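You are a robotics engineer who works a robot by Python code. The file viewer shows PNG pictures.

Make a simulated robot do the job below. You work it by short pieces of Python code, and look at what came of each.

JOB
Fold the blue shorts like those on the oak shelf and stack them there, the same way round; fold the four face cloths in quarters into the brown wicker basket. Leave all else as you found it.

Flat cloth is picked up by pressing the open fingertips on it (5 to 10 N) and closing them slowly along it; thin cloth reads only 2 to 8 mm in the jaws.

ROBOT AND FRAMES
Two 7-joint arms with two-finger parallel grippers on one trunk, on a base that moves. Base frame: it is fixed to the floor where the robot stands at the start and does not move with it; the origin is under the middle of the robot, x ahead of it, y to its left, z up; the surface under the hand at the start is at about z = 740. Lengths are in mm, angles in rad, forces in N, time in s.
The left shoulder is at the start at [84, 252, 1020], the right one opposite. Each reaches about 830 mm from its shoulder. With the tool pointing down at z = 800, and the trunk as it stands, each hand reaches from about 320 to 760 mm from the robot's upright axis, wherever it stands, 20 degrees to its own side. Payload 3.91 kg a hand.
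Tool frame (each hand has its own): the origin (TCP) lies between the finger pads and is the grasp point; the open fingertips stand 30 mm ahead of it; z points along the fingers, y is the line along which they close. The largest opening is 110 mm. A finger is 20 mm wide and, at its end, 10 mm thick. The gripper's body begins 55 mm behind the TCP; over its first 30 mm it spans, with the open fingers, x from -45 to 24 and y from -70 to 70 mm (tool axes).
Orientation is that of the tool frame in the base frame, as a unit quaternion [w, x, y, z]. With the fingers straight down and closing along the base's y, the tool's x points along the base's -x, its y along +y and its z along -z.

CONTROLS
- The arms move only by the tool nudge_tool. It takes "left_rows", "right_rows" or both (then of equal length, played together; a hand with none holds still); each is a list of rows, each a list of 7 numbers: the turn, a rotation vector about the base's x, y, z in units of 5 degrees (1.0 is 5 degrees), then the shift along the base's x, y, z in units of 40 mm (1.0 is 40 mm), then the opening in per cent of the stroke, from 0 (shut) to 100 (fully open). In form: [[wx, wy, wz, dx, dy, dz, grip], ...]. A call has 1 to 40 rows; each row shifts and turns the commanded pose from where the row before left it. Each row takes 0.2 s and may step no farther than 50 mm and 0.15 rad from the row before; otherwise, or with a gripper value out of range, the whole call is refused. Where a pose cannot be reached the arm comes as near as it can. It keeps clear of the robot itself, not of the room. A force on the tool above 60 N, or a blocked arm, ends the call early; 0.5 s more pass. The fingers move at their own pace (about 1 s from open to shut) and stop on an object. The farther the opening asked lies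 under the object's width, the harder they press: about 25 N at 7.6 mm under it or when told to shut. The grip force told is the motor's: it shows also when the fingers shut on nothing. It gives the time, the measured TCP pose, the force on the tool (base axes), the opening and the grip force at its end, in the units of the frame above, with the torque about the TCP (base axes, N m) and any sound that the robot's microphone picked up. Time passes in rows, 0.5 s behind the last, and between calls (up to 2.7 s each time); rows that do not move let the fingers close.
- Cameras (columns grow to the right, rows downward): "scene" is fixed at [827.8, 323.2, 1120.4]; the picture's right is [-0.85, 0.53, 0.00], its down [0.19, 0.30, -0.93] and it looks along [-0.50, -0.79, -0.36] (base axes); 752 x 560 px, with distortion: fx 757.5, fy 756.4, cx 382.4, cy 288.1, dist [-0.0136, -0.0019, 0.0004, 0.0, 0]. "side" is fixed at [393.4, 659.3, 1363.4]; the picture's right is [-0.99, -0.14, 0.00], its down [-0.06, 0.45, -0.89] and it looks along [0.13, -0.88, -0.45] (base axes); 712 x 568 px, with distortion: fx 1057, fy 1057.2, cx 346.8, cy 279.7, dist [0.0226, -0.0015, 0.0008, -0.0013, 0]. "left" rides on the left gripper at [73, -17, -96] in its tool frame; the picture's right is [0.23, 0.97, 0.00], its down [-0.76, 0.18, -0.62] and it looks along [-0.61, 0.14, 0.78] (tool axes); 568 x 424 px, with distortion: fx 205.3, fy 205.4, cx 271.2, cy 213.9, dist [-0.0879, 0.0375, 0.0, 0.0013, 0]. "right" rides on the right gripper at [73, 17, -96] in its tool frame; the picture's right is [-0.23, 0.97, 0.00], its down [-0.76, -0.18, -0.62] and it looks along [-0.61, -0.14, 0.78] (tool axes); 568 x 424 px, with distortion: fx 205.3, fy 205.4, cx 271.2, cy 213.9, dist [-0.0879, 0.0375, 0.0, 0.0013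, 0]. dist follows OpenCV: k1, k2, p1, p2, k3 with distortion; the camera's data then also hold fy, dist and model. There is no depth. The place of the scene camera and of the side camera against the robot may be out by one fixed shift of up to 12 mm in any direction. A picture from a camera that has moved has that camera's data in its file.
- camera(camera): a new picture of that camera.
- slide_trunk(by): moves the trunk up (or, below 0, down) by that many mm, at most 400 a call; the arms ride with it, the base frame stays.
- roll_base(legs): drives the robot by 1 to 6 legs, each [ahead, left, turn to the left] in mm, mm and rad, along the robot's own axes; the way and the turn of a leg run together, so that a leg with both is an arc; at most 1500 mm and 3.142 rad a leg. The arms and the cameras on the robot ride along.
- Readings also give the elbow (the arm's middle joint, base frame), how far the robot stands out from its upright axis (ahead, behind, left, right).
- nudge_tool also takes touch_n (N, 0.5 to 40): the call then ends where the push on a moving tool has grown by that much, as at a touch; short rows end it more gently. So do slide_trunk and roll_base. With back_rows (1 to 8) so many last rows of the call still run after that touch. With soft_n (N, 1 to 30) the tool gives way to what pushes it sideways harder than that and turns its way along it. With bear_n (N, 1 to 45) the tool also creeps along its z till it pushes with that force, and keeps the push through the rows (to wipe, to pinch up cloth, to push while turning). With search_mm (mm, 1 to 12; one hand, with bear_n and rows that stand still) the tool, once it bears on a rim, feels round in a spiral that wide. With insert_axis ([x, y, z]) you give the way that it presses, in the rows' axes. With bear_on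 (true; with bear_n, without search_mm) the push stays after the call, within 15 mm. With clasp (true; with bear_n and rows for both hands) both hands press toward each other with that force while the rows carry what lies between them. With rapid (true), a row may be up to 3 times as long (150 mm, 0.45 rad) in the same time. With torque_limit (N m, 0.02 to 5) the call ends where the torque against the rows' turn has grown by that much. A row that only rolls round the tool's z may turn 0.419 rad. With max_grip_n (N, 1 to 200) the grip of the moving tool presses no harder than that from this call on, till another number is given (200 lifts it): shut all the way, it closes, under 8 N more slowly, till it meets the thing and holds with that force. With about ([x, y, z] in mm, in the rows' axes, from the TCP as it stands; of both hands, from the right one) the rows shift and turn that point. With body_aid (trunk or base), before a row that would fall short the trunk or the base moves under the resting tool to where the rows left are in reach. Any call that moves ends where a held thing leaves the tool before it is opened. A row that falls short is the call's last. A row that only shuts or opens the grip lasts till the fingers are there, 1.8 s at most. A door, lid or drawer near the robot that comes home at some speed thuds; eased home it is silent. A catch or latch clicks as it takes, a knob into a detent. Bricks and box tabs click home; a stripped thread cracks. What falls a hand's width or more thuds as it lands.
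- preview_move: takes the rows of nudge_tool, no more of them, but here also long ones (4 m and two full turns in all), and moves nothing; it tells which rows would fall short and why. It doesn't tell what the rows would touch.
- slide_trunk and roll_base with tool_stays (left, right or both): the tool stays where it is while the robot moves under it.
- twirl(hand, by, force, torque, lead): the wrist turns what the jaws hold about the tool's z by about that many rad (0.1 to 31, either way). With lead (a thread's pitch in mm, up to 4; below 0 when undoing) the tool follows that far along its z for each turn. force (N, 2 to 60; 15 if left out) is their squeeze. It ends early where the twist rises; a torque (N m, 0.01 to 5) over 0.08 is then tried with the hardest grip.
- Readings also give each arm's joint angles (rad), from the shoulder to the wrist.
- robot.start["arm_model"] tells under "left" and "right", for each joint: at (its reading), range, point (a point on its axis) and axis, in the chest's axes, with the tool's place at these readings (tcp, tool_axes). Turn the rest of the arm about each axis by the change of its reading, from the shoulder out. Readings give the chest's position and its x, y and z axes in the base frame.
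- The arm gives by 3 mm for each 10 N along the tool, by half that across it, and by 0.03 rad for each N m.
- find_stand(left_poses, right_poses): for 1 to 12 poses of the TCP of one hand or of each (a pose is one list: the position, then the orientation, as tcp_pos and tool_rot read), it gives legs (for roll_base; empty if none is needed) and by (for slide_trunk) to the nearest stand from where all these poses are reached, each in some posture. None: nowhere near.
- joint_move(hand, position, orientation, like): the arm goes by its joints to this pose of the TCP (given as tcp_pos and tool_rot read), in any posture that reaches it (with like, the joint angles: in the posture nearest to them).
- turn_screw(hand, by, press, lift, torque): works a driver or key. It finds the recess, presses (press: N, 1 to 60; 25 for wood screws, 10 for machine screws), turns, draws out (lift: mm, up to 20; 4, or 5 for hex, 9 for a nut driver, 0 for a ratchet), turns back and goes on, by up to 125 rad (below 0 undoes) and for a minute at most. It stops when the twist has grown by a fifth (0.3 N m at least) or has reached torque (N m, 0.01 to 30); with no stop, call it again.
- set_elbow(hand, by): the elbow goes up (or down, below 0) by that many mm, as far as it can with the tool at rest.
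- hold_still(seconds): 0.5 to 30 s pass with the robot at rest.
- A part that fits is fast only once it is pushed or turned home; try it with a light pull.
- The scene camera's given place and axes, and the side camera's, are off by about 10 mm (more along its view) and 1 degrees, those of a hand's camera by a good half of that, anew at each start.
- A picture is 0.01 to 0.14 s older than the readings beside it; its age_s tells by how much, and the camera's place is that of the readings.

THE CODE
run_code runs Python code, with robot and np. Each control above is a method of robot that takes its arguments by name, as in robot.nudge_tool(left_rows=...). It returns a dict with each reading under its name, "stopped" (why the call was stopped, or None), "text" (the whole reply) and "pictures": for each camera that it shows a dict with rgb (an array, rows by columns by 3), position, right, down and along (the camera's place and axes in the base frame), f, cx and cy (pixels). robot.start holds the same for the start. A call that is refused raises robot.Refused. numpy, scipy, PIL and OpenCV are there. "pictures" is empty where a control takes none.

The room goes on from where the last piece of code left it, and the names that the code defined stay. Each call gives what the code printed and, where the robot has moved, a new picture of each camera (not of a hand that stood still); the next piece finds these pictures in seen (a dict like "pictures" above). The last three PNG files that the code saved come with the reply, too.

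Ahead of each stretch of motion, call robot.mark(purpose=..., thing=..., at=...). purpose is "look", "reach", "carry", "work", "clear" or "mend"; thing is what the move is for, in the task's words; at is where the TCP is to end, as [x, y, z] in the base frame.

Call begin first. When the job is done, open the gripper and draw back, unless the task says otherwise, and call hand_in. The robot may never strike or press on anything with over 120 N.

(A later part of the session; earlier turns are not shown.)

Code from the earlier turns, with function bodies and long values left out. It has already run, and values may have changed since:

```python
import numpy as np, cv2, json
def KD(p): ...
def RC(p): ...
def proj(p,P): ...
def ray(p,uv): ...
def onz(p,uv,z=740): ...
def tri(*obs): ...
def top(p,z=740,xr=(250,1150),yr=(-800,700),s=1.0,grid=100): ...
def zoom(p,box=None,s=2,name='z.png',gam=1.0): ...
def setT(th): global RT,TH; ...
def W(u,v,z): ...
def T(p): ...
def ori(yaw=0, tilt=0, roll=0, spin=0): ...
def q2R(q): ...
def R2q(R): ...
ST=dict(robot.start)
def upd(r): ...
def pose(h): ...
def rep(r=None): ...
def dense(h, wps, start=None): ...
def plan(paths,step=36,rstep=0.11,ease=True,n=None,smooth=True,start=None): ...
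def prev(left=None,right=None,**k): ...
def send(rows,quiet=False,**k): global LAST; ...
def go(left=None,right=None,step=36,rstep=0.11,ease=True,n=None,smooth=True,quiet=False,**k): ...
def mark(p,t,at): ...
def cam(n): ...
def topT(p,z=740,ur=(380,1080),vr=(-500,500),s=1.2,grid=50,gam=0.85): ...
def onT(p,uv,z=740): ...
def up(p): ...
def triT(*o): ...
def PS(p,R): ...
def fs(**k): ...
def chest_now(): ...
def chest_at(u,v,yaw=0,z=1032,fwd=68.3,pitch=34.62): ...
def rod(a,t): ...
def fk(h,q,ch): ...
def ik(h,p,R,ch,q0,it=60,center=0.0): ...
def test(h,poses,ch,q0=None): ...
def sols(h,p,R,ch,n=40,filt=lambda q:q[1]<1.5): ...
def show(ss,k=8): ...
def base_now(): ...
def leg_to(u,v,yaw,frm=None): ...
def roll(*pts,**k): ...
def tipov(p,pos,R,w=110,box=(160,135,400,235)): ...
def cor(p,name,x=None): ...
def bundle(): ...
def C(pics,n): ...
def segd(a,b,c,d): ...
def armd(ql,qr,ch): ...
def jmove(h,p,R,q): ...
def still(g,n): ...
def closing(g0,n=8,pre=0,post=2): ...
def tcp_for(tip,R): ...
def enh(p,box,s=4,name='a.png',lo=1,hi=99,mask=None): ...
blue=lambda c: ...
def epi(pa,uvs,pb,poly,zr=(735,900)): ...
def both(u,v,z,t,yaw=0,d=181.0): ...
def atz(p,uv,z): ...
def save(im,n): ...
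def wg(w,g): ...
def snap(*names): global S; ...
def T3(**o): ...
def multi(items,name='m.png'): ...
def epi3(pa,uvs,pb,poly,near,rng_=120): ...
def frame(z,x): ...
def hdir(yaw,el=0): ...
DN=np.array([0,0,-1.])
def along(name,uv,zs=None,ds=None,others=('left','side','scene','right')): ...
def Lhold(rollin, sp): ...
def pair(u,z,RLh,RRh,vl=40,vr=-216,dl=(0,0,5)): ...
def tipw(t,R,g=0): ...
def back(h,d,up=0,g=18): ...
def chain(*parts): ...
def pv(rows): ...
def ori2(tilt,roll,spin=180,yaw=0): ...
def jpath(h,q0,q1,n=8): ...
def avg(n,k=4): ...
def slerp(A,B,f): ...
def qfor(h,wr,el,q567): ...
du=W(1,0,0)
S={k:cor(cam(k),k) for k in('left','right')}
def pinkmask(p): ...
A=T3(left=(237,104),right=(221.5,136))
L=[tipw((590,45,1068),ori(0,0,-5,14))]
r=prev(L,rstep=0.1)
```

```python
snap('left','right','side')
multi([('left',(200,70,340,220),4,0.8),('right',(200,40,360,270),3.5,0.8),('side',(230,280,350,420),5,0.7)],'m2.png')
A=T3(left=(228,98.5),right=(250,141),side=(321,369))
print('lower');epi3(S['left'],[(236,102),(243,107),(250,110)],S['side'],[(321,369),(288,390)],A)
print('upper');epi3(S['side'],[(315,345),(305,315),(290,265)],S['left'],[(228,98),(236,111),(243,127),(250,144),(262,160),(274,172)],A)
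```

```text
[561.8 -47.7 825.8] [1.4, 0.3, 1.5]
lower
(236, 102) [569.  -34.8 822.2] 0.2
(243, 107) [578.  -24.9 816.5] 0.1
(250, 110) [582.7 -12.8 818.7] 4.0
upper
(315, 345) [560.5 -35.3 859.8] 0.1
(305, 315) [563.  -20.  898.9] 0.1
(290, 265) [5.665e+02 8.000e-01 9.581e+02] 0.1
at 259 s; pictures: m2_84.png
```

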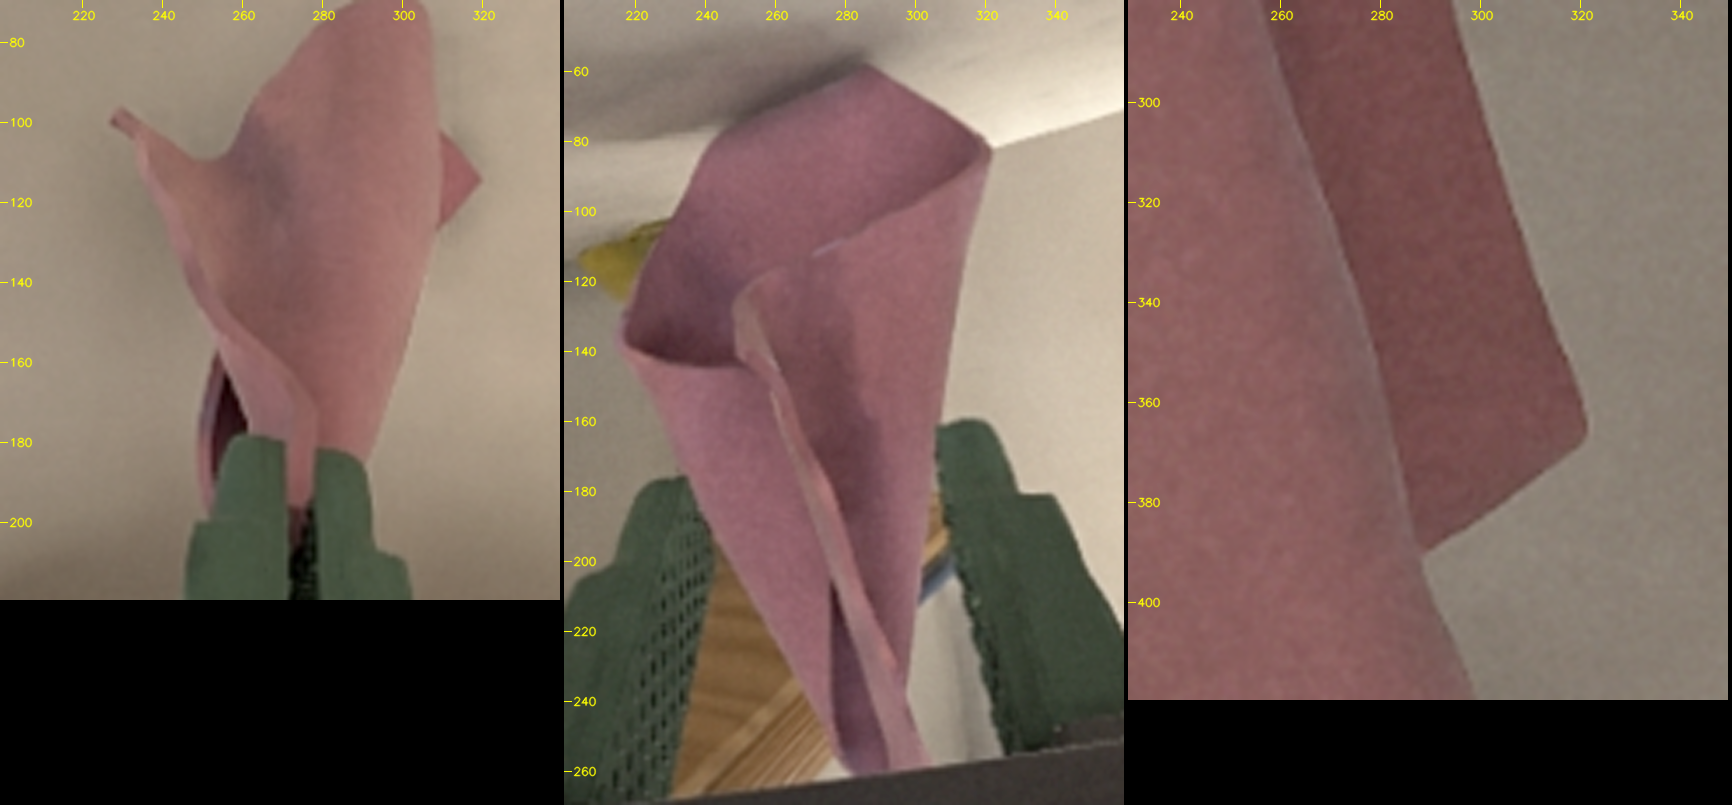

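```python
Rr0=frame(hdir(62,-14),DN)
tp=np.array([572,-27.5,828]);d=hdir(62,-14)
Rr=[tipw(tp-45*d,Rr0,34),tipw(tp,Rr0,28)]
mark('reach','pink face cloth',Rr[-1][0])
rows=chain((None,Rr,dict(step=24)),(None,[(Rr[-1][0],Rr0,0)],dict(n=3,ease=False)));rows['right_rows']+=still(0,1)
if pv(rows): send(rows)
snap('left','right','side')
multi([('left',(180,50,340,220),4,0.8),('right',(200,60,360,270),3.5,0.8),('side',(230,280,400,420),4,0.7)],'m2.png')
```

```text
10 rows: every row is in reach
t 266.4 stopped: None
  left uvz [ 590.    46.9 1097.2] z [-0.   -0.09 -1.  ] y [ 0.24  0.97 -0.09] F [-0.7  0.2 -0.3] w 2.9 gf 20.4 elb [ 488.8  346.4 1362. ] q [ 2.14  0.58 -1.96  2.01  1.86 -1.21  1.07]
  right uvz [557.8 -52.9 835.6] z [ 0.45  0.86 -0.24] y [-0.89  0.46 -0.  ] F [-0.   0.1 -0.4] w 3.6 gf 7.3 elb [ 328.1 -470.8  979. ] q [ 0.5   0.56 -1.23  1.72  2.36  0.02 -1.83]
at 266 s; pictures: scene, right, side, m2_85.png
```

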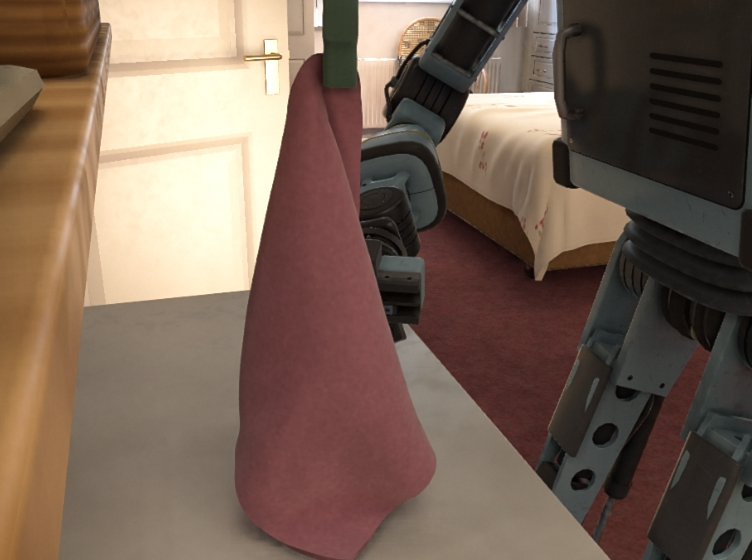

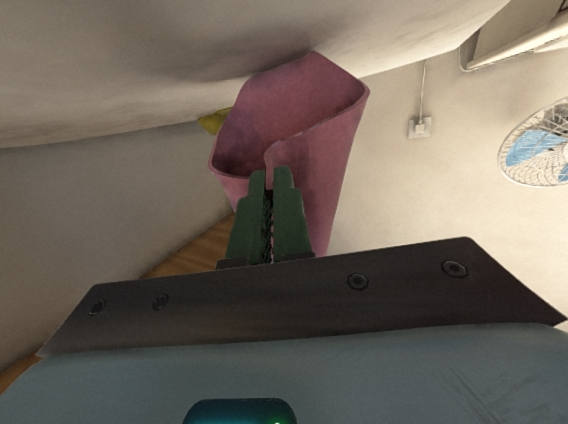

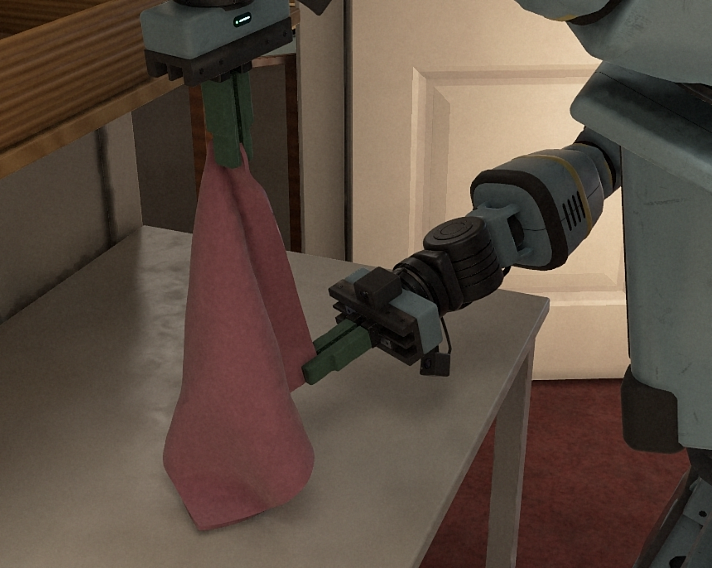

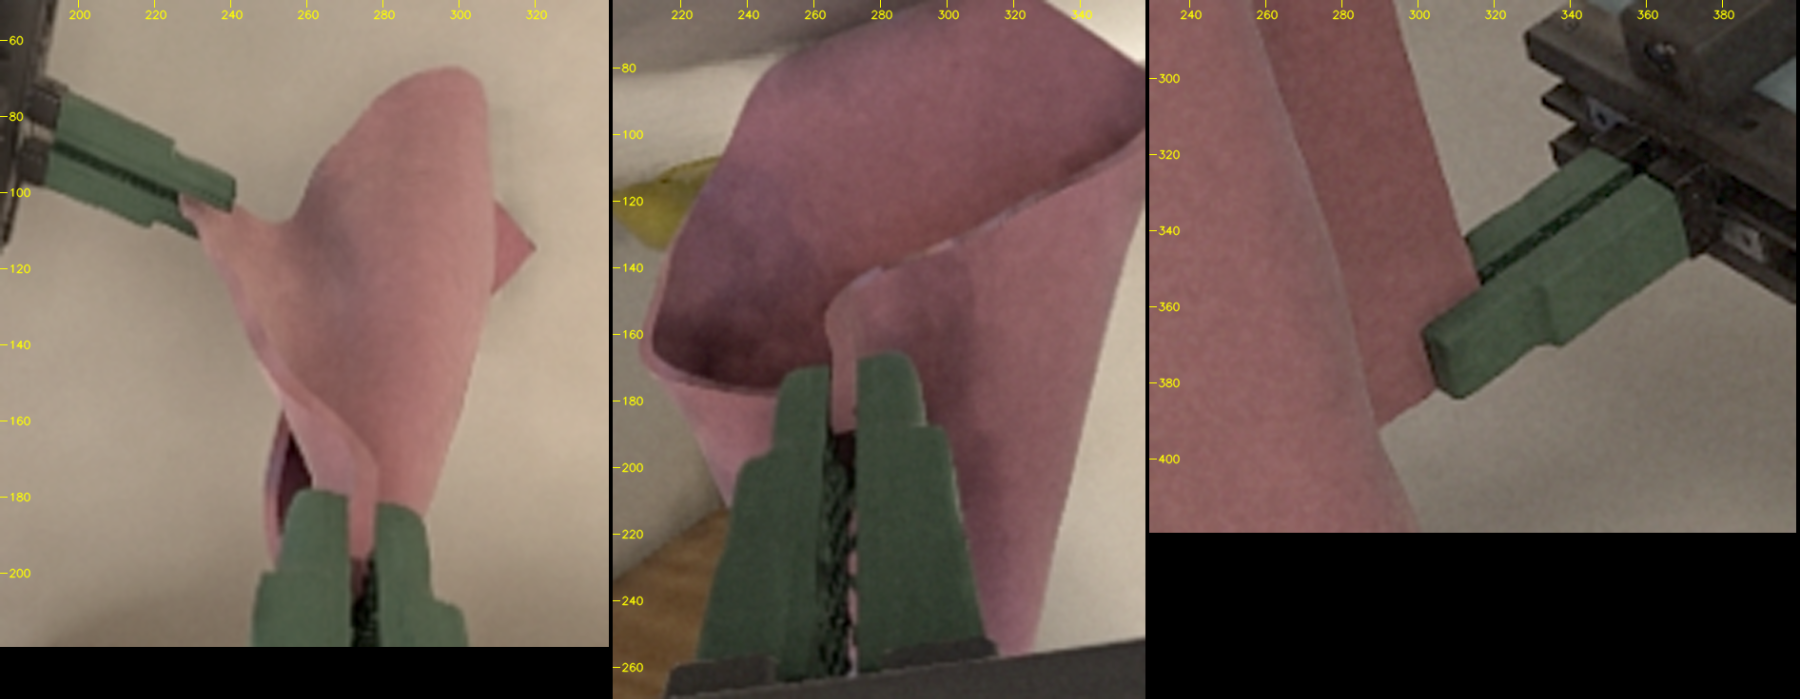

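```python
Rl1=ori(0,0,-52,-82);Rr1=ori(0,0,12,-90)
pl,Rl=pose('left');pr_,Rr_=pose('right')
Lt=[(592,48,1070),(595,54,1066),(598,58,1056),(600,60,1048)]
dirs=[hdir(262,-52),hdir(267,-32),hdir(270,-14),hdir(270,0)]
L=[];Rr=[]
for i,(t,dd,rad) in enumerate(zip(Lt,dirs,(247,246,247,250))):
    f=(i+1)/4;rt=np.array(t)+dd*rad
    if i==3: rt[2]-=12
    L.append(tipw(t,slerp(Rl,Rl1,f)));Rr.append(tipw(rt,slerp(Rr_,Rr1,f)));print(rt.round())
r=prev(L,Rr,step=30)
if 'fall short' not in r['text']:
    mark('work','pink face cloth',Rr[-1][0]);go(L,Rr,step=30)
    snap()
    multi([('left',(100,0,450,300),2.5,0.8),('right',(100,0,450,300),2.5,0.8)],'m2.png')
```

```text
[ 571. -103.  875.]
[ 584. -154.  936.]
[ 598. -182.  996.]
[ 600. -190. 1036.]
18 rows: right hand would fall short: row 10, 11, 12, 13, 14, 15, 16, 17, 18 (row 10: joint 3, 5 at its end (1 is at the shoulder); short by 20.0 mm and 0.087 rad; another posture of the arm reaches the last pose; with body_aid the robot looks for a place from which the rows are in reach)
at 266 s; pictures: scene, side
```

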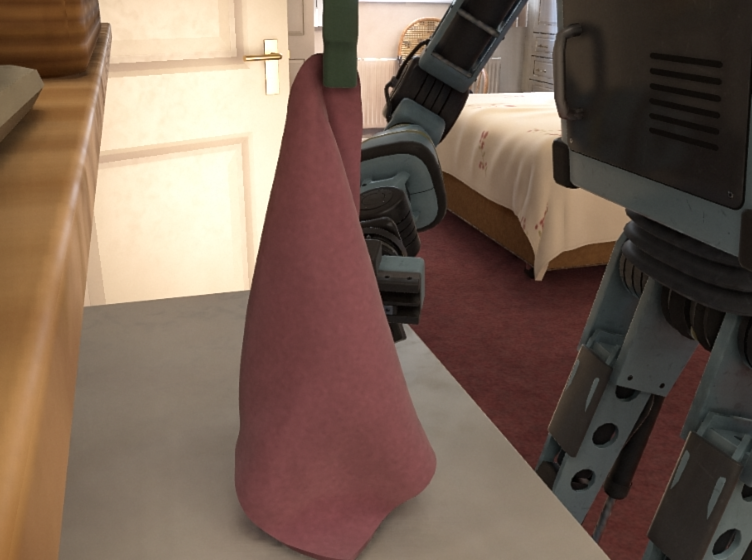

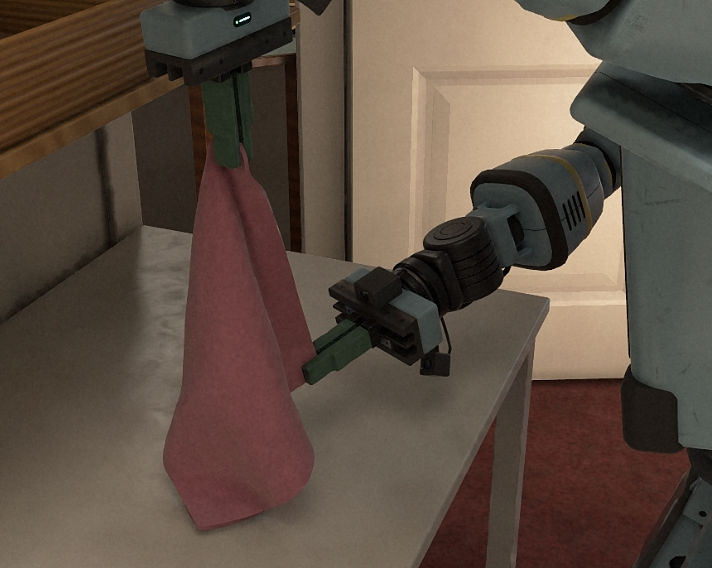

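```python
q0=np.array(ST['right_joint angles']);print(q0)
q1=test('right',[Rr[-1][:2]],chest_now(),q0=[1.64,0.8,-1.47,2.03,1.65,-1.34,-0.35])
jp=jpath('right',q0,q1,4)
Rr2=[(tcp_for(w[0]+w[1].apply([0,0,30]),j[1]),j[1],0) for w,j in zip(Rr,jp[1:])]
test('right',[w[:2] for w in Rr2],chest_now())
r=prev(L,Rr2,step=30)
```

```text
[ 0.501  0.56  -1.232  1.719  2.358  0.019 -1.827]
right [ 600.  -196.2 1065.3] err 0.0 0.0 q [ 1.67  0.74 -1.51  2.02  1.6  -1.41 -0.3 ] elbow [ 482. -521. 1241.] wrist [ 600. -236. 1251.]
[557.1 -52.8 835.3] [570.6 -27.  828.1] elb [ 328. -471.  979.]
[560.5 -32.8 931.4] [563.4  -3.4 926. ] elb [ 396. -484. 1026.]
[550.  -53.7 982.4] [544.2 -27.  970.1] elb [ 447. -496. 1090.]
[ 562.5 -112.3 1013.7] [555.7 -94.  991. ] elb [ 476. -509. 1164.]
[ 600.  -196.2 1065.3] [ 600. -190. 1036.] elb [ 482. -521. 1241.]
right [ 568.  -132.   880.8] err 0.0 0.0 q [ 0.62  0.74 -1.13  1.66  2.45 -0.6  -1.83] elbow [ 347. -523. 1025.] wrist [ 550. -318.  915.]
right [ 590.  -181.1  947.9] err 0.0 0.0 q [ 1.04  0.86 -1.33  1.69  2.31 -0.92 -1.51] elbow [ 408. -551. 1109.] wrist [ 627. -350. 1026.]
right [ 604.8 -200.  1019. ] err 0.0 0.0 q [ 1.46  0.86 -1.5   1.82  2.01 -1.12 -0.99] elbow [ 449. -551. 1194.] wrist [ 648. -316. 1163.]
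right [ 600.  -196.2 1065.3] err 0.0 0.0 q [ 1.78  0.74 -1.64  2.02  1.65 -1.32 -0.3 ] elbow [ 482. -521. 1266.] wrist [ 600. -236. 1251.]
19 rows: every row is in reach
at 266 s; pictures: scene, side
```

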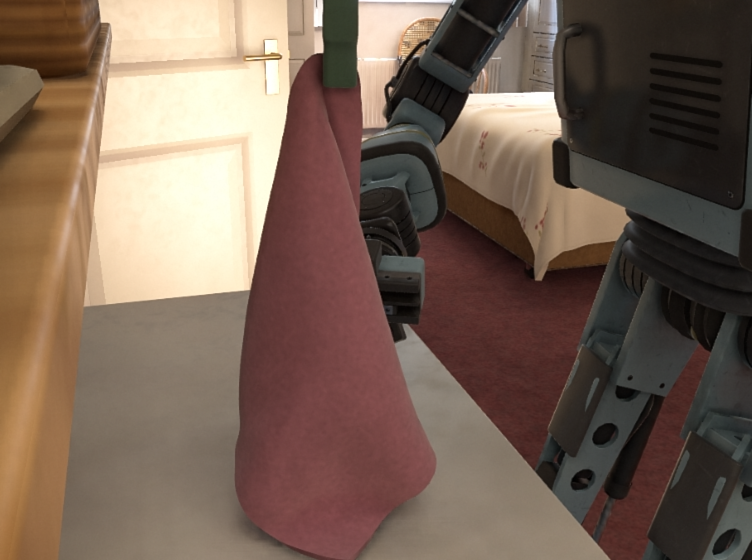

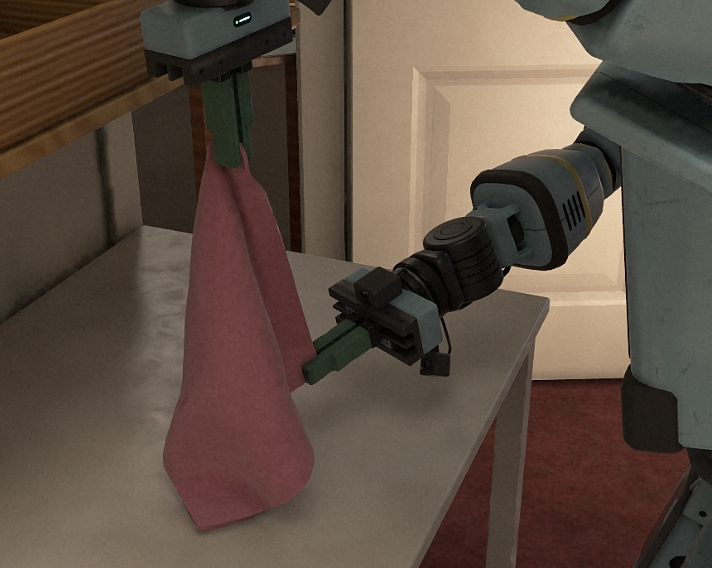

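```python
Rr3=[]
for i,(w,w2) in enumerate(zip(Rr,Rr2)):
    R=slerp(w2[1],w[1],(0,0.25,0.4,0)[i]);tip=w[0]+w[1].apply([0,0,30])-du*(0,6,8,0)[i]
    Rr3.append((tcp_for(tip,R),R,0))
test('right',[w[:2] for w in Rr3],chest_now())
r=prev(L,Rr3,step=30)
if 'fall short' not in r['text']:
    mark('work','pink face cloth',Rr3[-1][0]);go(L,Rr3,step=30)
    snap()
    multi([('left',(100,0,450,300),2.5,0.8),('right',(100,0,450,300),2.5,0.8)],'m2.png')
```

```text
right [ 568.  -132.   880.8] err 0.0 0.0 q [ 0.62  0.74 -1.13  1.66  2.45 -0.6  -1.83] elbow [ 347. -523. 1025.] wrist [ 550. -318.  915.]
right [ 580.7 -180.2  950.6] err 0.0 0.0 q [ 1.12  0.93 -1.44  1.84  2.18 -0.72 -1.31] elbow [ 402. -568. 1132.] wrist [ 597. -344. 1045.]
right [ 592.8 -198.7 1020.8] err 0.0 0.0 q [ 1.56  0.91 -1.61  1.98  1.84 -0.99 -0.72] elbow [ 442. -562. 1217.] wrist [ 610. -307. 1176.]
right [ 600.  -196.2 1065.3] err 0.0 0.0 q [ 1.82  0.74 -1.69  2.02  1.67 -1.29 -0.31] elbow [ 482. -520. 1275.] wrist [ 600. -236. 1251.]
18 rows: every row is in reach
t 270.5 stopped: None
  left uvz [ 600.2   83.4 1066.3] z [-0.01 -0.79 -0.61] y [-0.99  0.09 -0.1 ] F [-0.4 -3.   0.3] w 2.9 gf 20.5 elb [ 408.7  457.6 1273.9] q [ 1.88  1.03 -2.    2.01  2.38 -0.65  1.86]
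  right uvz [ 600.5 -196.2 1064.9] z [ 0.    0.21 -0.98] y [-1.  0. -0.] F [-0.1  3.1 -0.7] w 3.6 gf 7.8 elb [ 481.9 -521.2 1263.9] q [ 1.76  0.74 -1.63  2.02  1.64 -1.32 -0.3 ]
at 271 s; pictures: scene, right, left, side, m2_86.png
```

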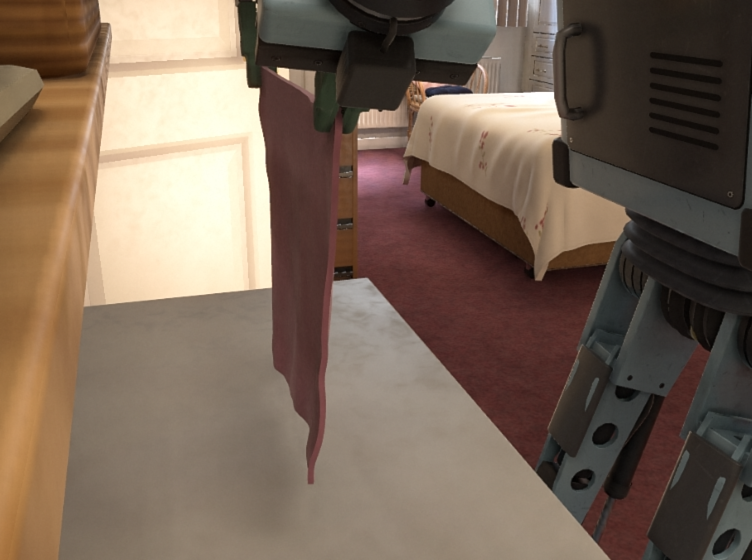

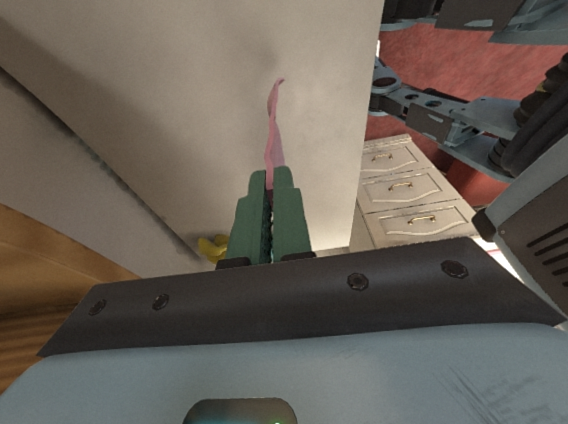

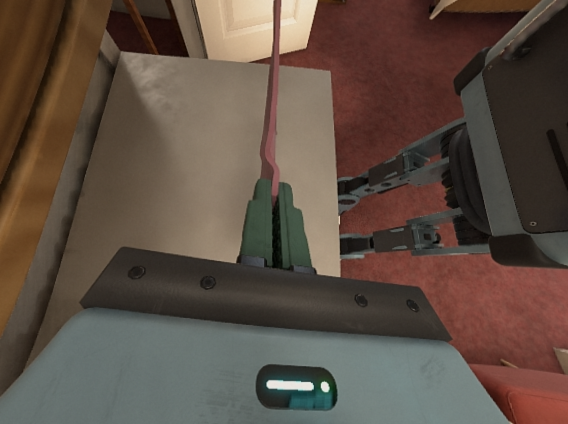

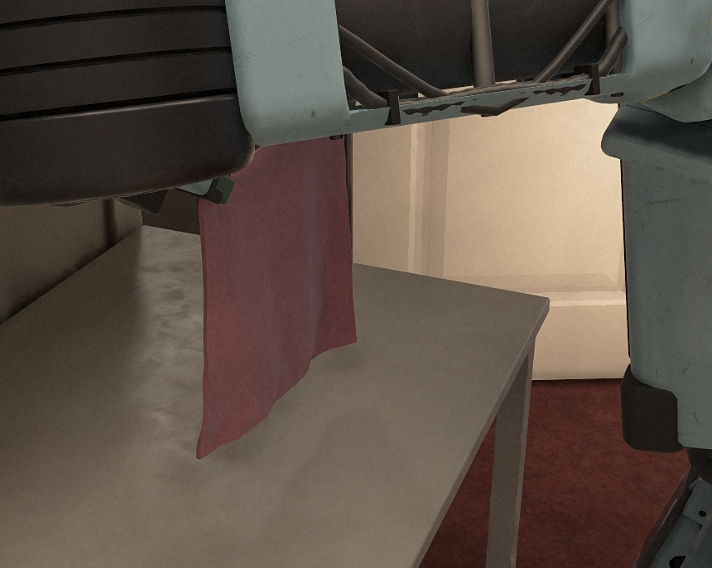

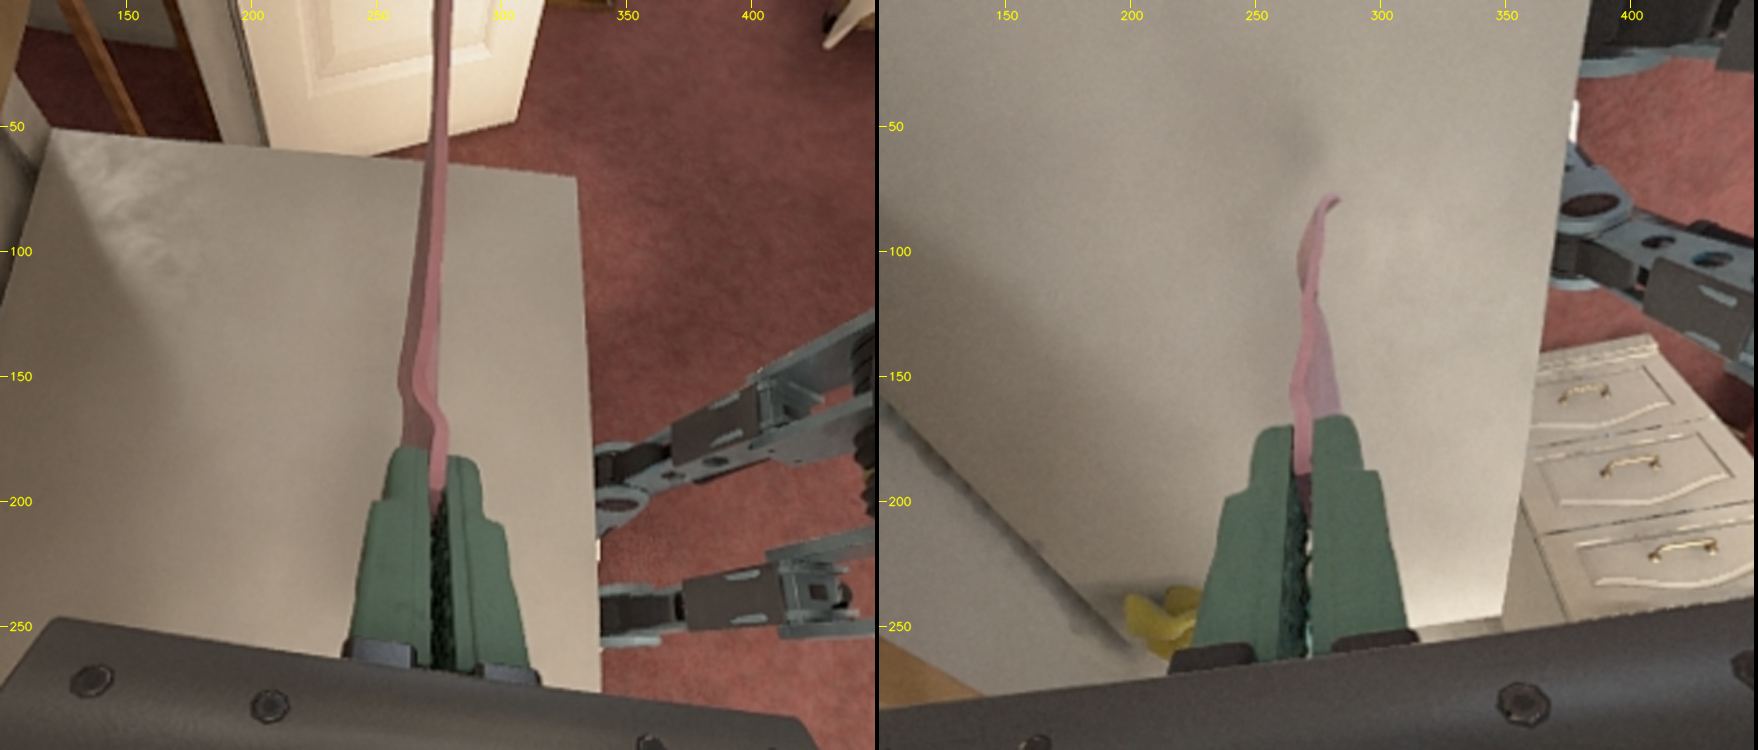

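```python
snap('scene','side','right')
BL=T3(scene=(311,484),side=(198.5,458));BR=T3(scene=(274.5,368),side=(356,342),right=(283,80))
for h in('left','right'):
    p,R=pose(h);print(h,T(p+R.apply([0,0,30])))
multi([('scene',(220,40,400,500),2.5,0.8),('side',(170,120,380,480),3,0.7)],'m.png')
```

```text
[622.2  81.6 793.2] [0.7, 0.7]
[ 587.8 -176.1  766.8] [20.0, 15.8, 10.1]
left [ 600.1   59.7 1047.9]
right [ 600.7 -190.  1035.6]
at 271 s; pictures: m_87.png
```

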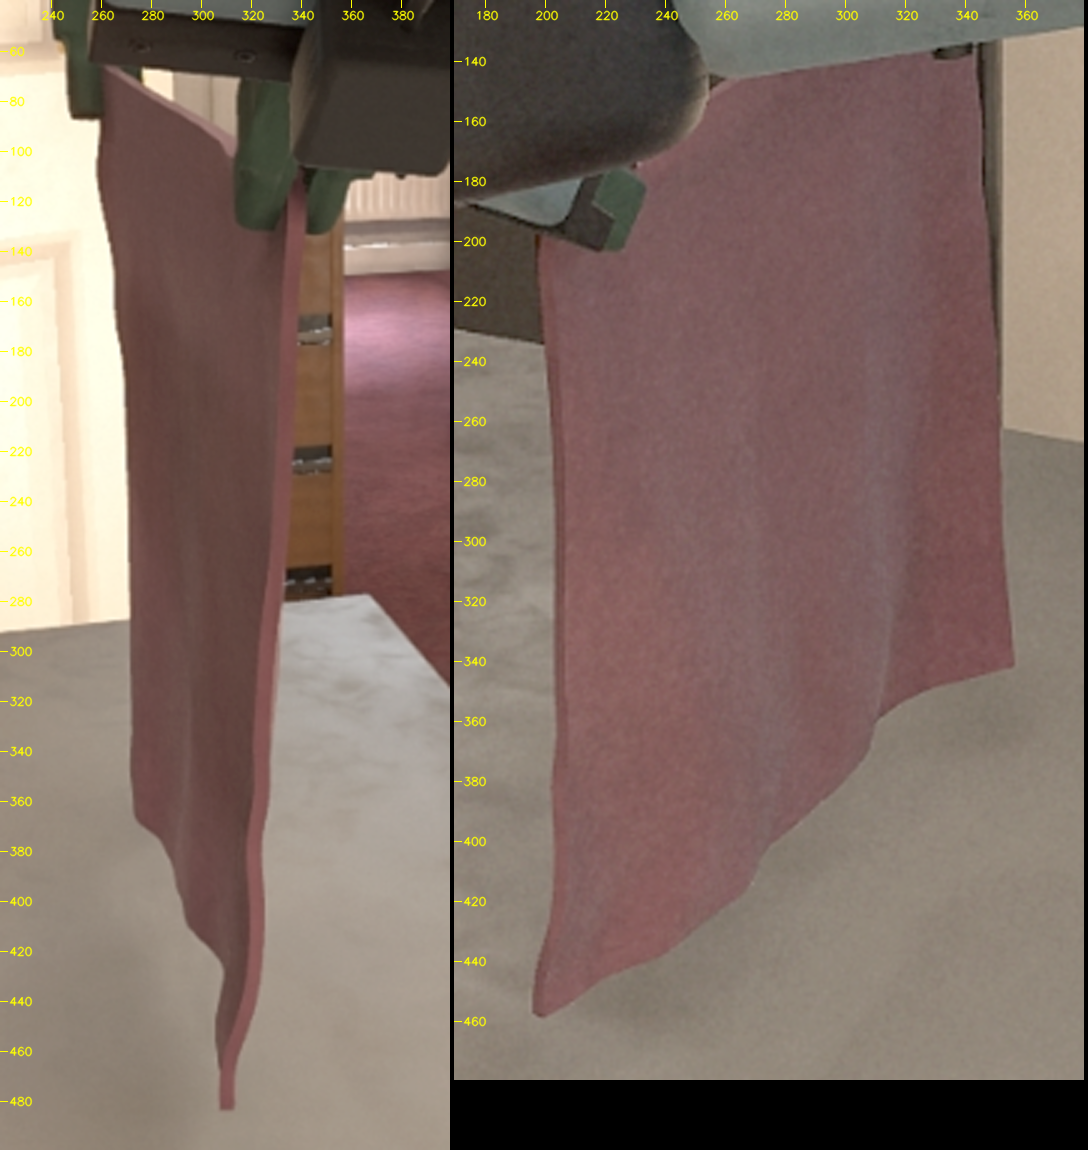

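```python
path=[(606,1012),(602,990),(540,936),(462,871)]
L=[tipw((u,58,z+8),Rl1) for u,z in path];Rr=[tipw((u,-188,z),Rr1) for u,z in path]
r=prev(L,Rr,step=22)
if 'fall short' not in r['text']:
    mark('work','pink face cloth',Rr[-1][0]);go(L,Rr,step=22)
    snap()
    multi([('scene',(150,200,600,560),2,0.8),('side',(130,250,520,560),2.3,0.7)],'m.png')
    save(np.hstack([topT(S[k],741,(420,700),(-260,140),2.2,50) for k in('left','right')]),'t.png')
```

```text
12 rows: every row is in reach
t 274.0 stopped: None
  left uvz [461.5  82.1 898.2] z [-0.   -0.79 -0.62] y [-0.99  0.09 -0.11] F [-0.6 -0.9  0.7] w 2.9 gf 20.2 elb [ 391.   465.3 1205. ] q [ 1.54  1.06 -2.28  2.19  2.03 -0.17  1.76]
  right uvz [ 461.7 -194.4  901. ] z [-0.    0.21 -0.98] y [-1. -0.  0.] F [-0.3  1.2 -0.3] w 3.6 gf 7.4 elb [ 459.  -531.4 1169.9] q [ 1.42  0.78 -1.9   2.33  1.02 -1.14  0.08]
at 274 s; pictures: scene, right, left, side, m_88.png, t_89.png
```

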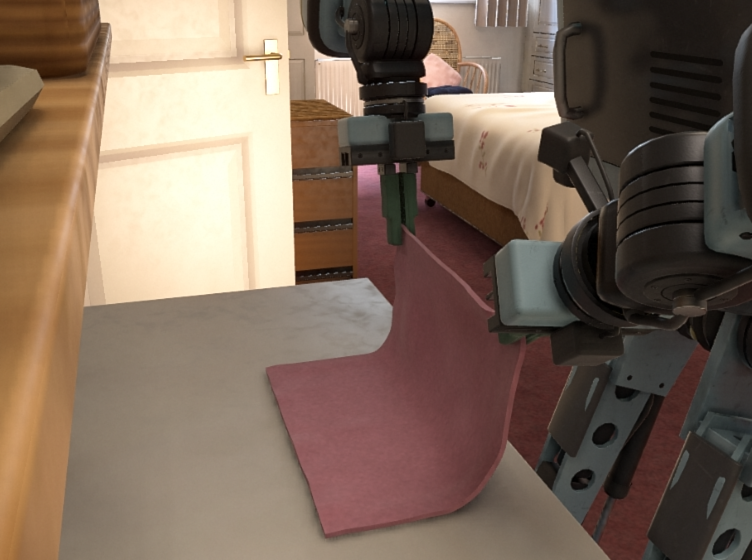

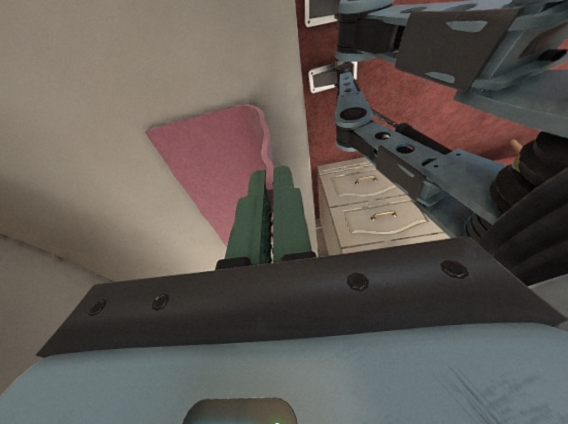

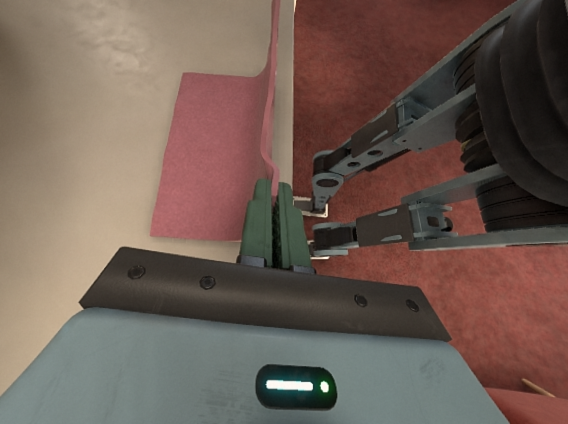

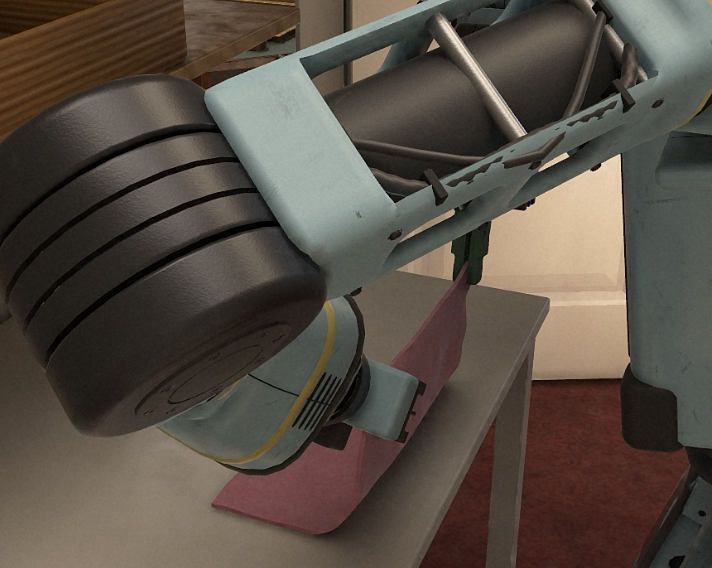

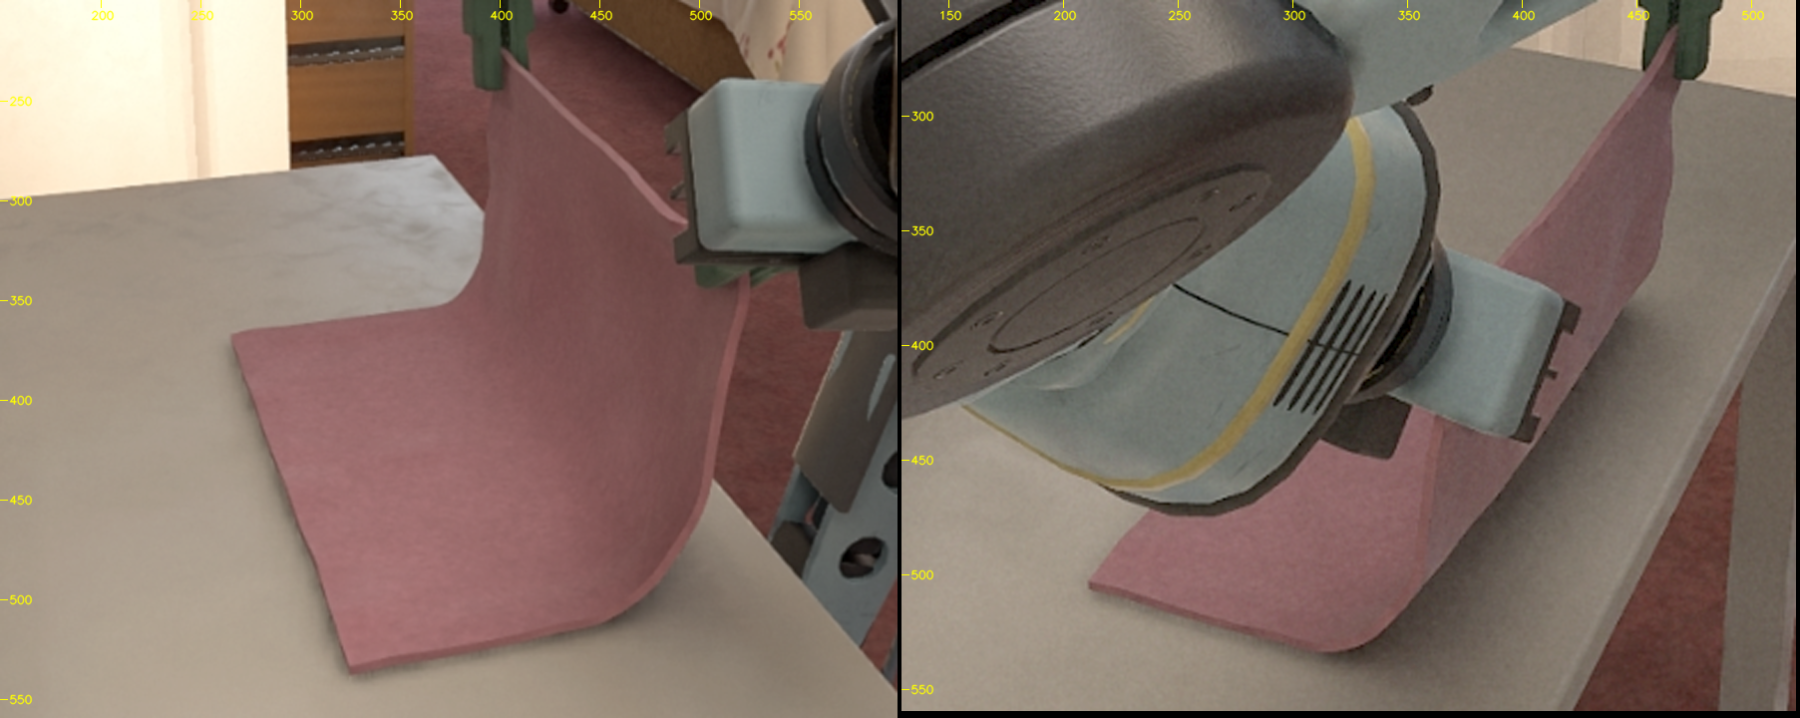

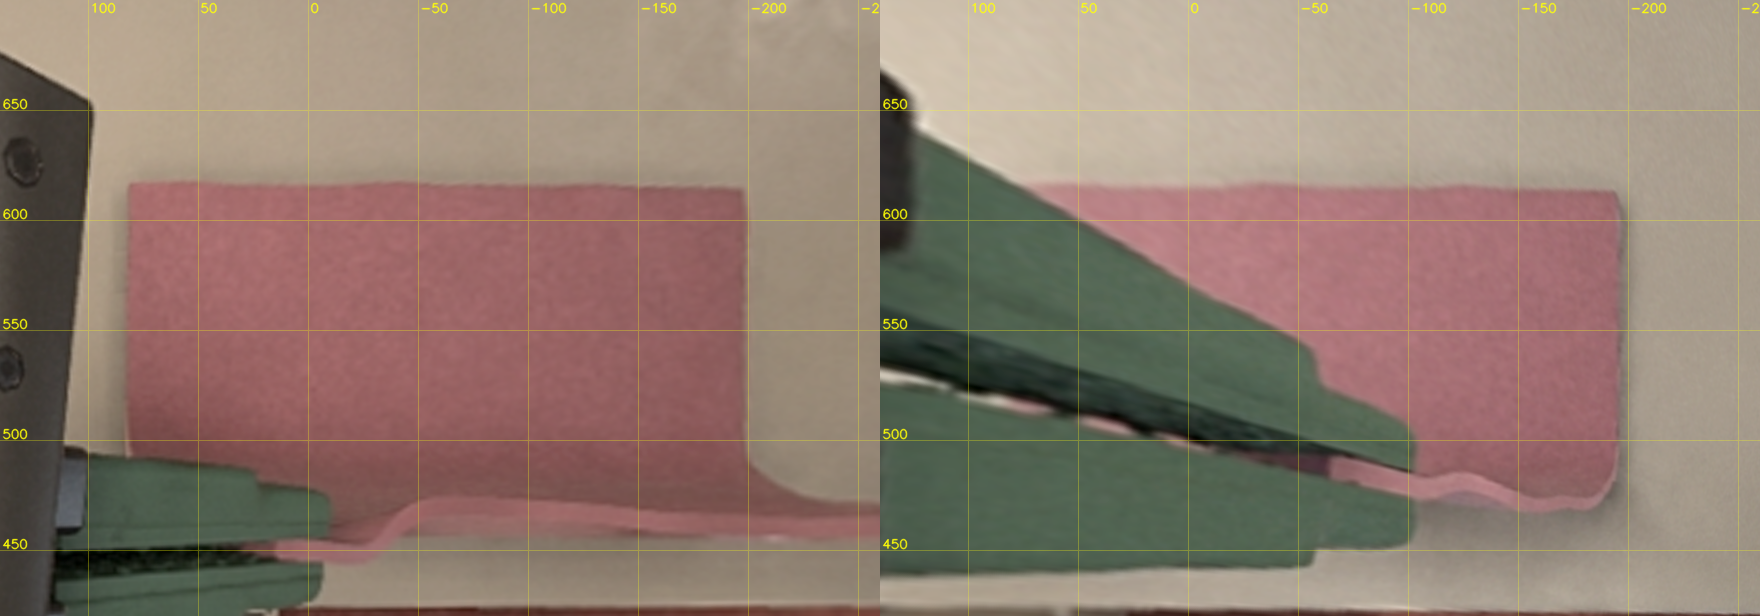

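```python
Rl2=ori(0,-30,-42,-86);Rr2_=ori(0,-38,10,-90)
path=[(500,858,.3),(545,826,.65),(575,790,.9),(588,757,1)]
L=[tipw((u+8*f,60,z+8-6*f),slerp(Rl1,Rl2,f)) for u,z,f in path];Rr=[tipw((u,-186,z),slerp(Rr1,Rr2_,f)) for u,z,f in path]
r=prev(L,Rr,step=20)
if 'fall short' not in r['text']:
    mark('work','pink face cloth',Rr[-1][0]);go(L,Rr,step=20)
    snap()
    multi([('left',(100,0,450,300),2.5,0.8),('right',(100,0,450,300),2.5,0.8)],'m.png')
    save(np.hstack([topT(S[k],744,(420,700),(-260,140),2.2,50) for k in('left','right')]),'t.png')
```

```text
11 rows: every row is in reach
t 276.9 stopped: None
  left uvz [607.5  79.5 778.4] z [-0.37 -0.67 -0.65] y [-0.89  0.05  0.46] F [-0.6  0.2  1.1] w 2.9 gf 20.3 elb [ 473.   327.7 1097.9] q [ 1.2   0.52 -1.85  1.06  2.44 -1.05  1.74]
  right uvz [ 606.1 -190.1  779.7] z [-0.6   0.17 -0.78] y [-0.79  0.    0.61] F [ 0.4  1.3 -0.3] w 3.6 gf 8.3 elb [ 503.6 -367.6 1091.9] q [ 1.22  0.24 -1.77  0.83  1.94 -1.46 -1.  ]
at 277 s; pictures: scene, right, left, side, m_90.png, t_91.png
```

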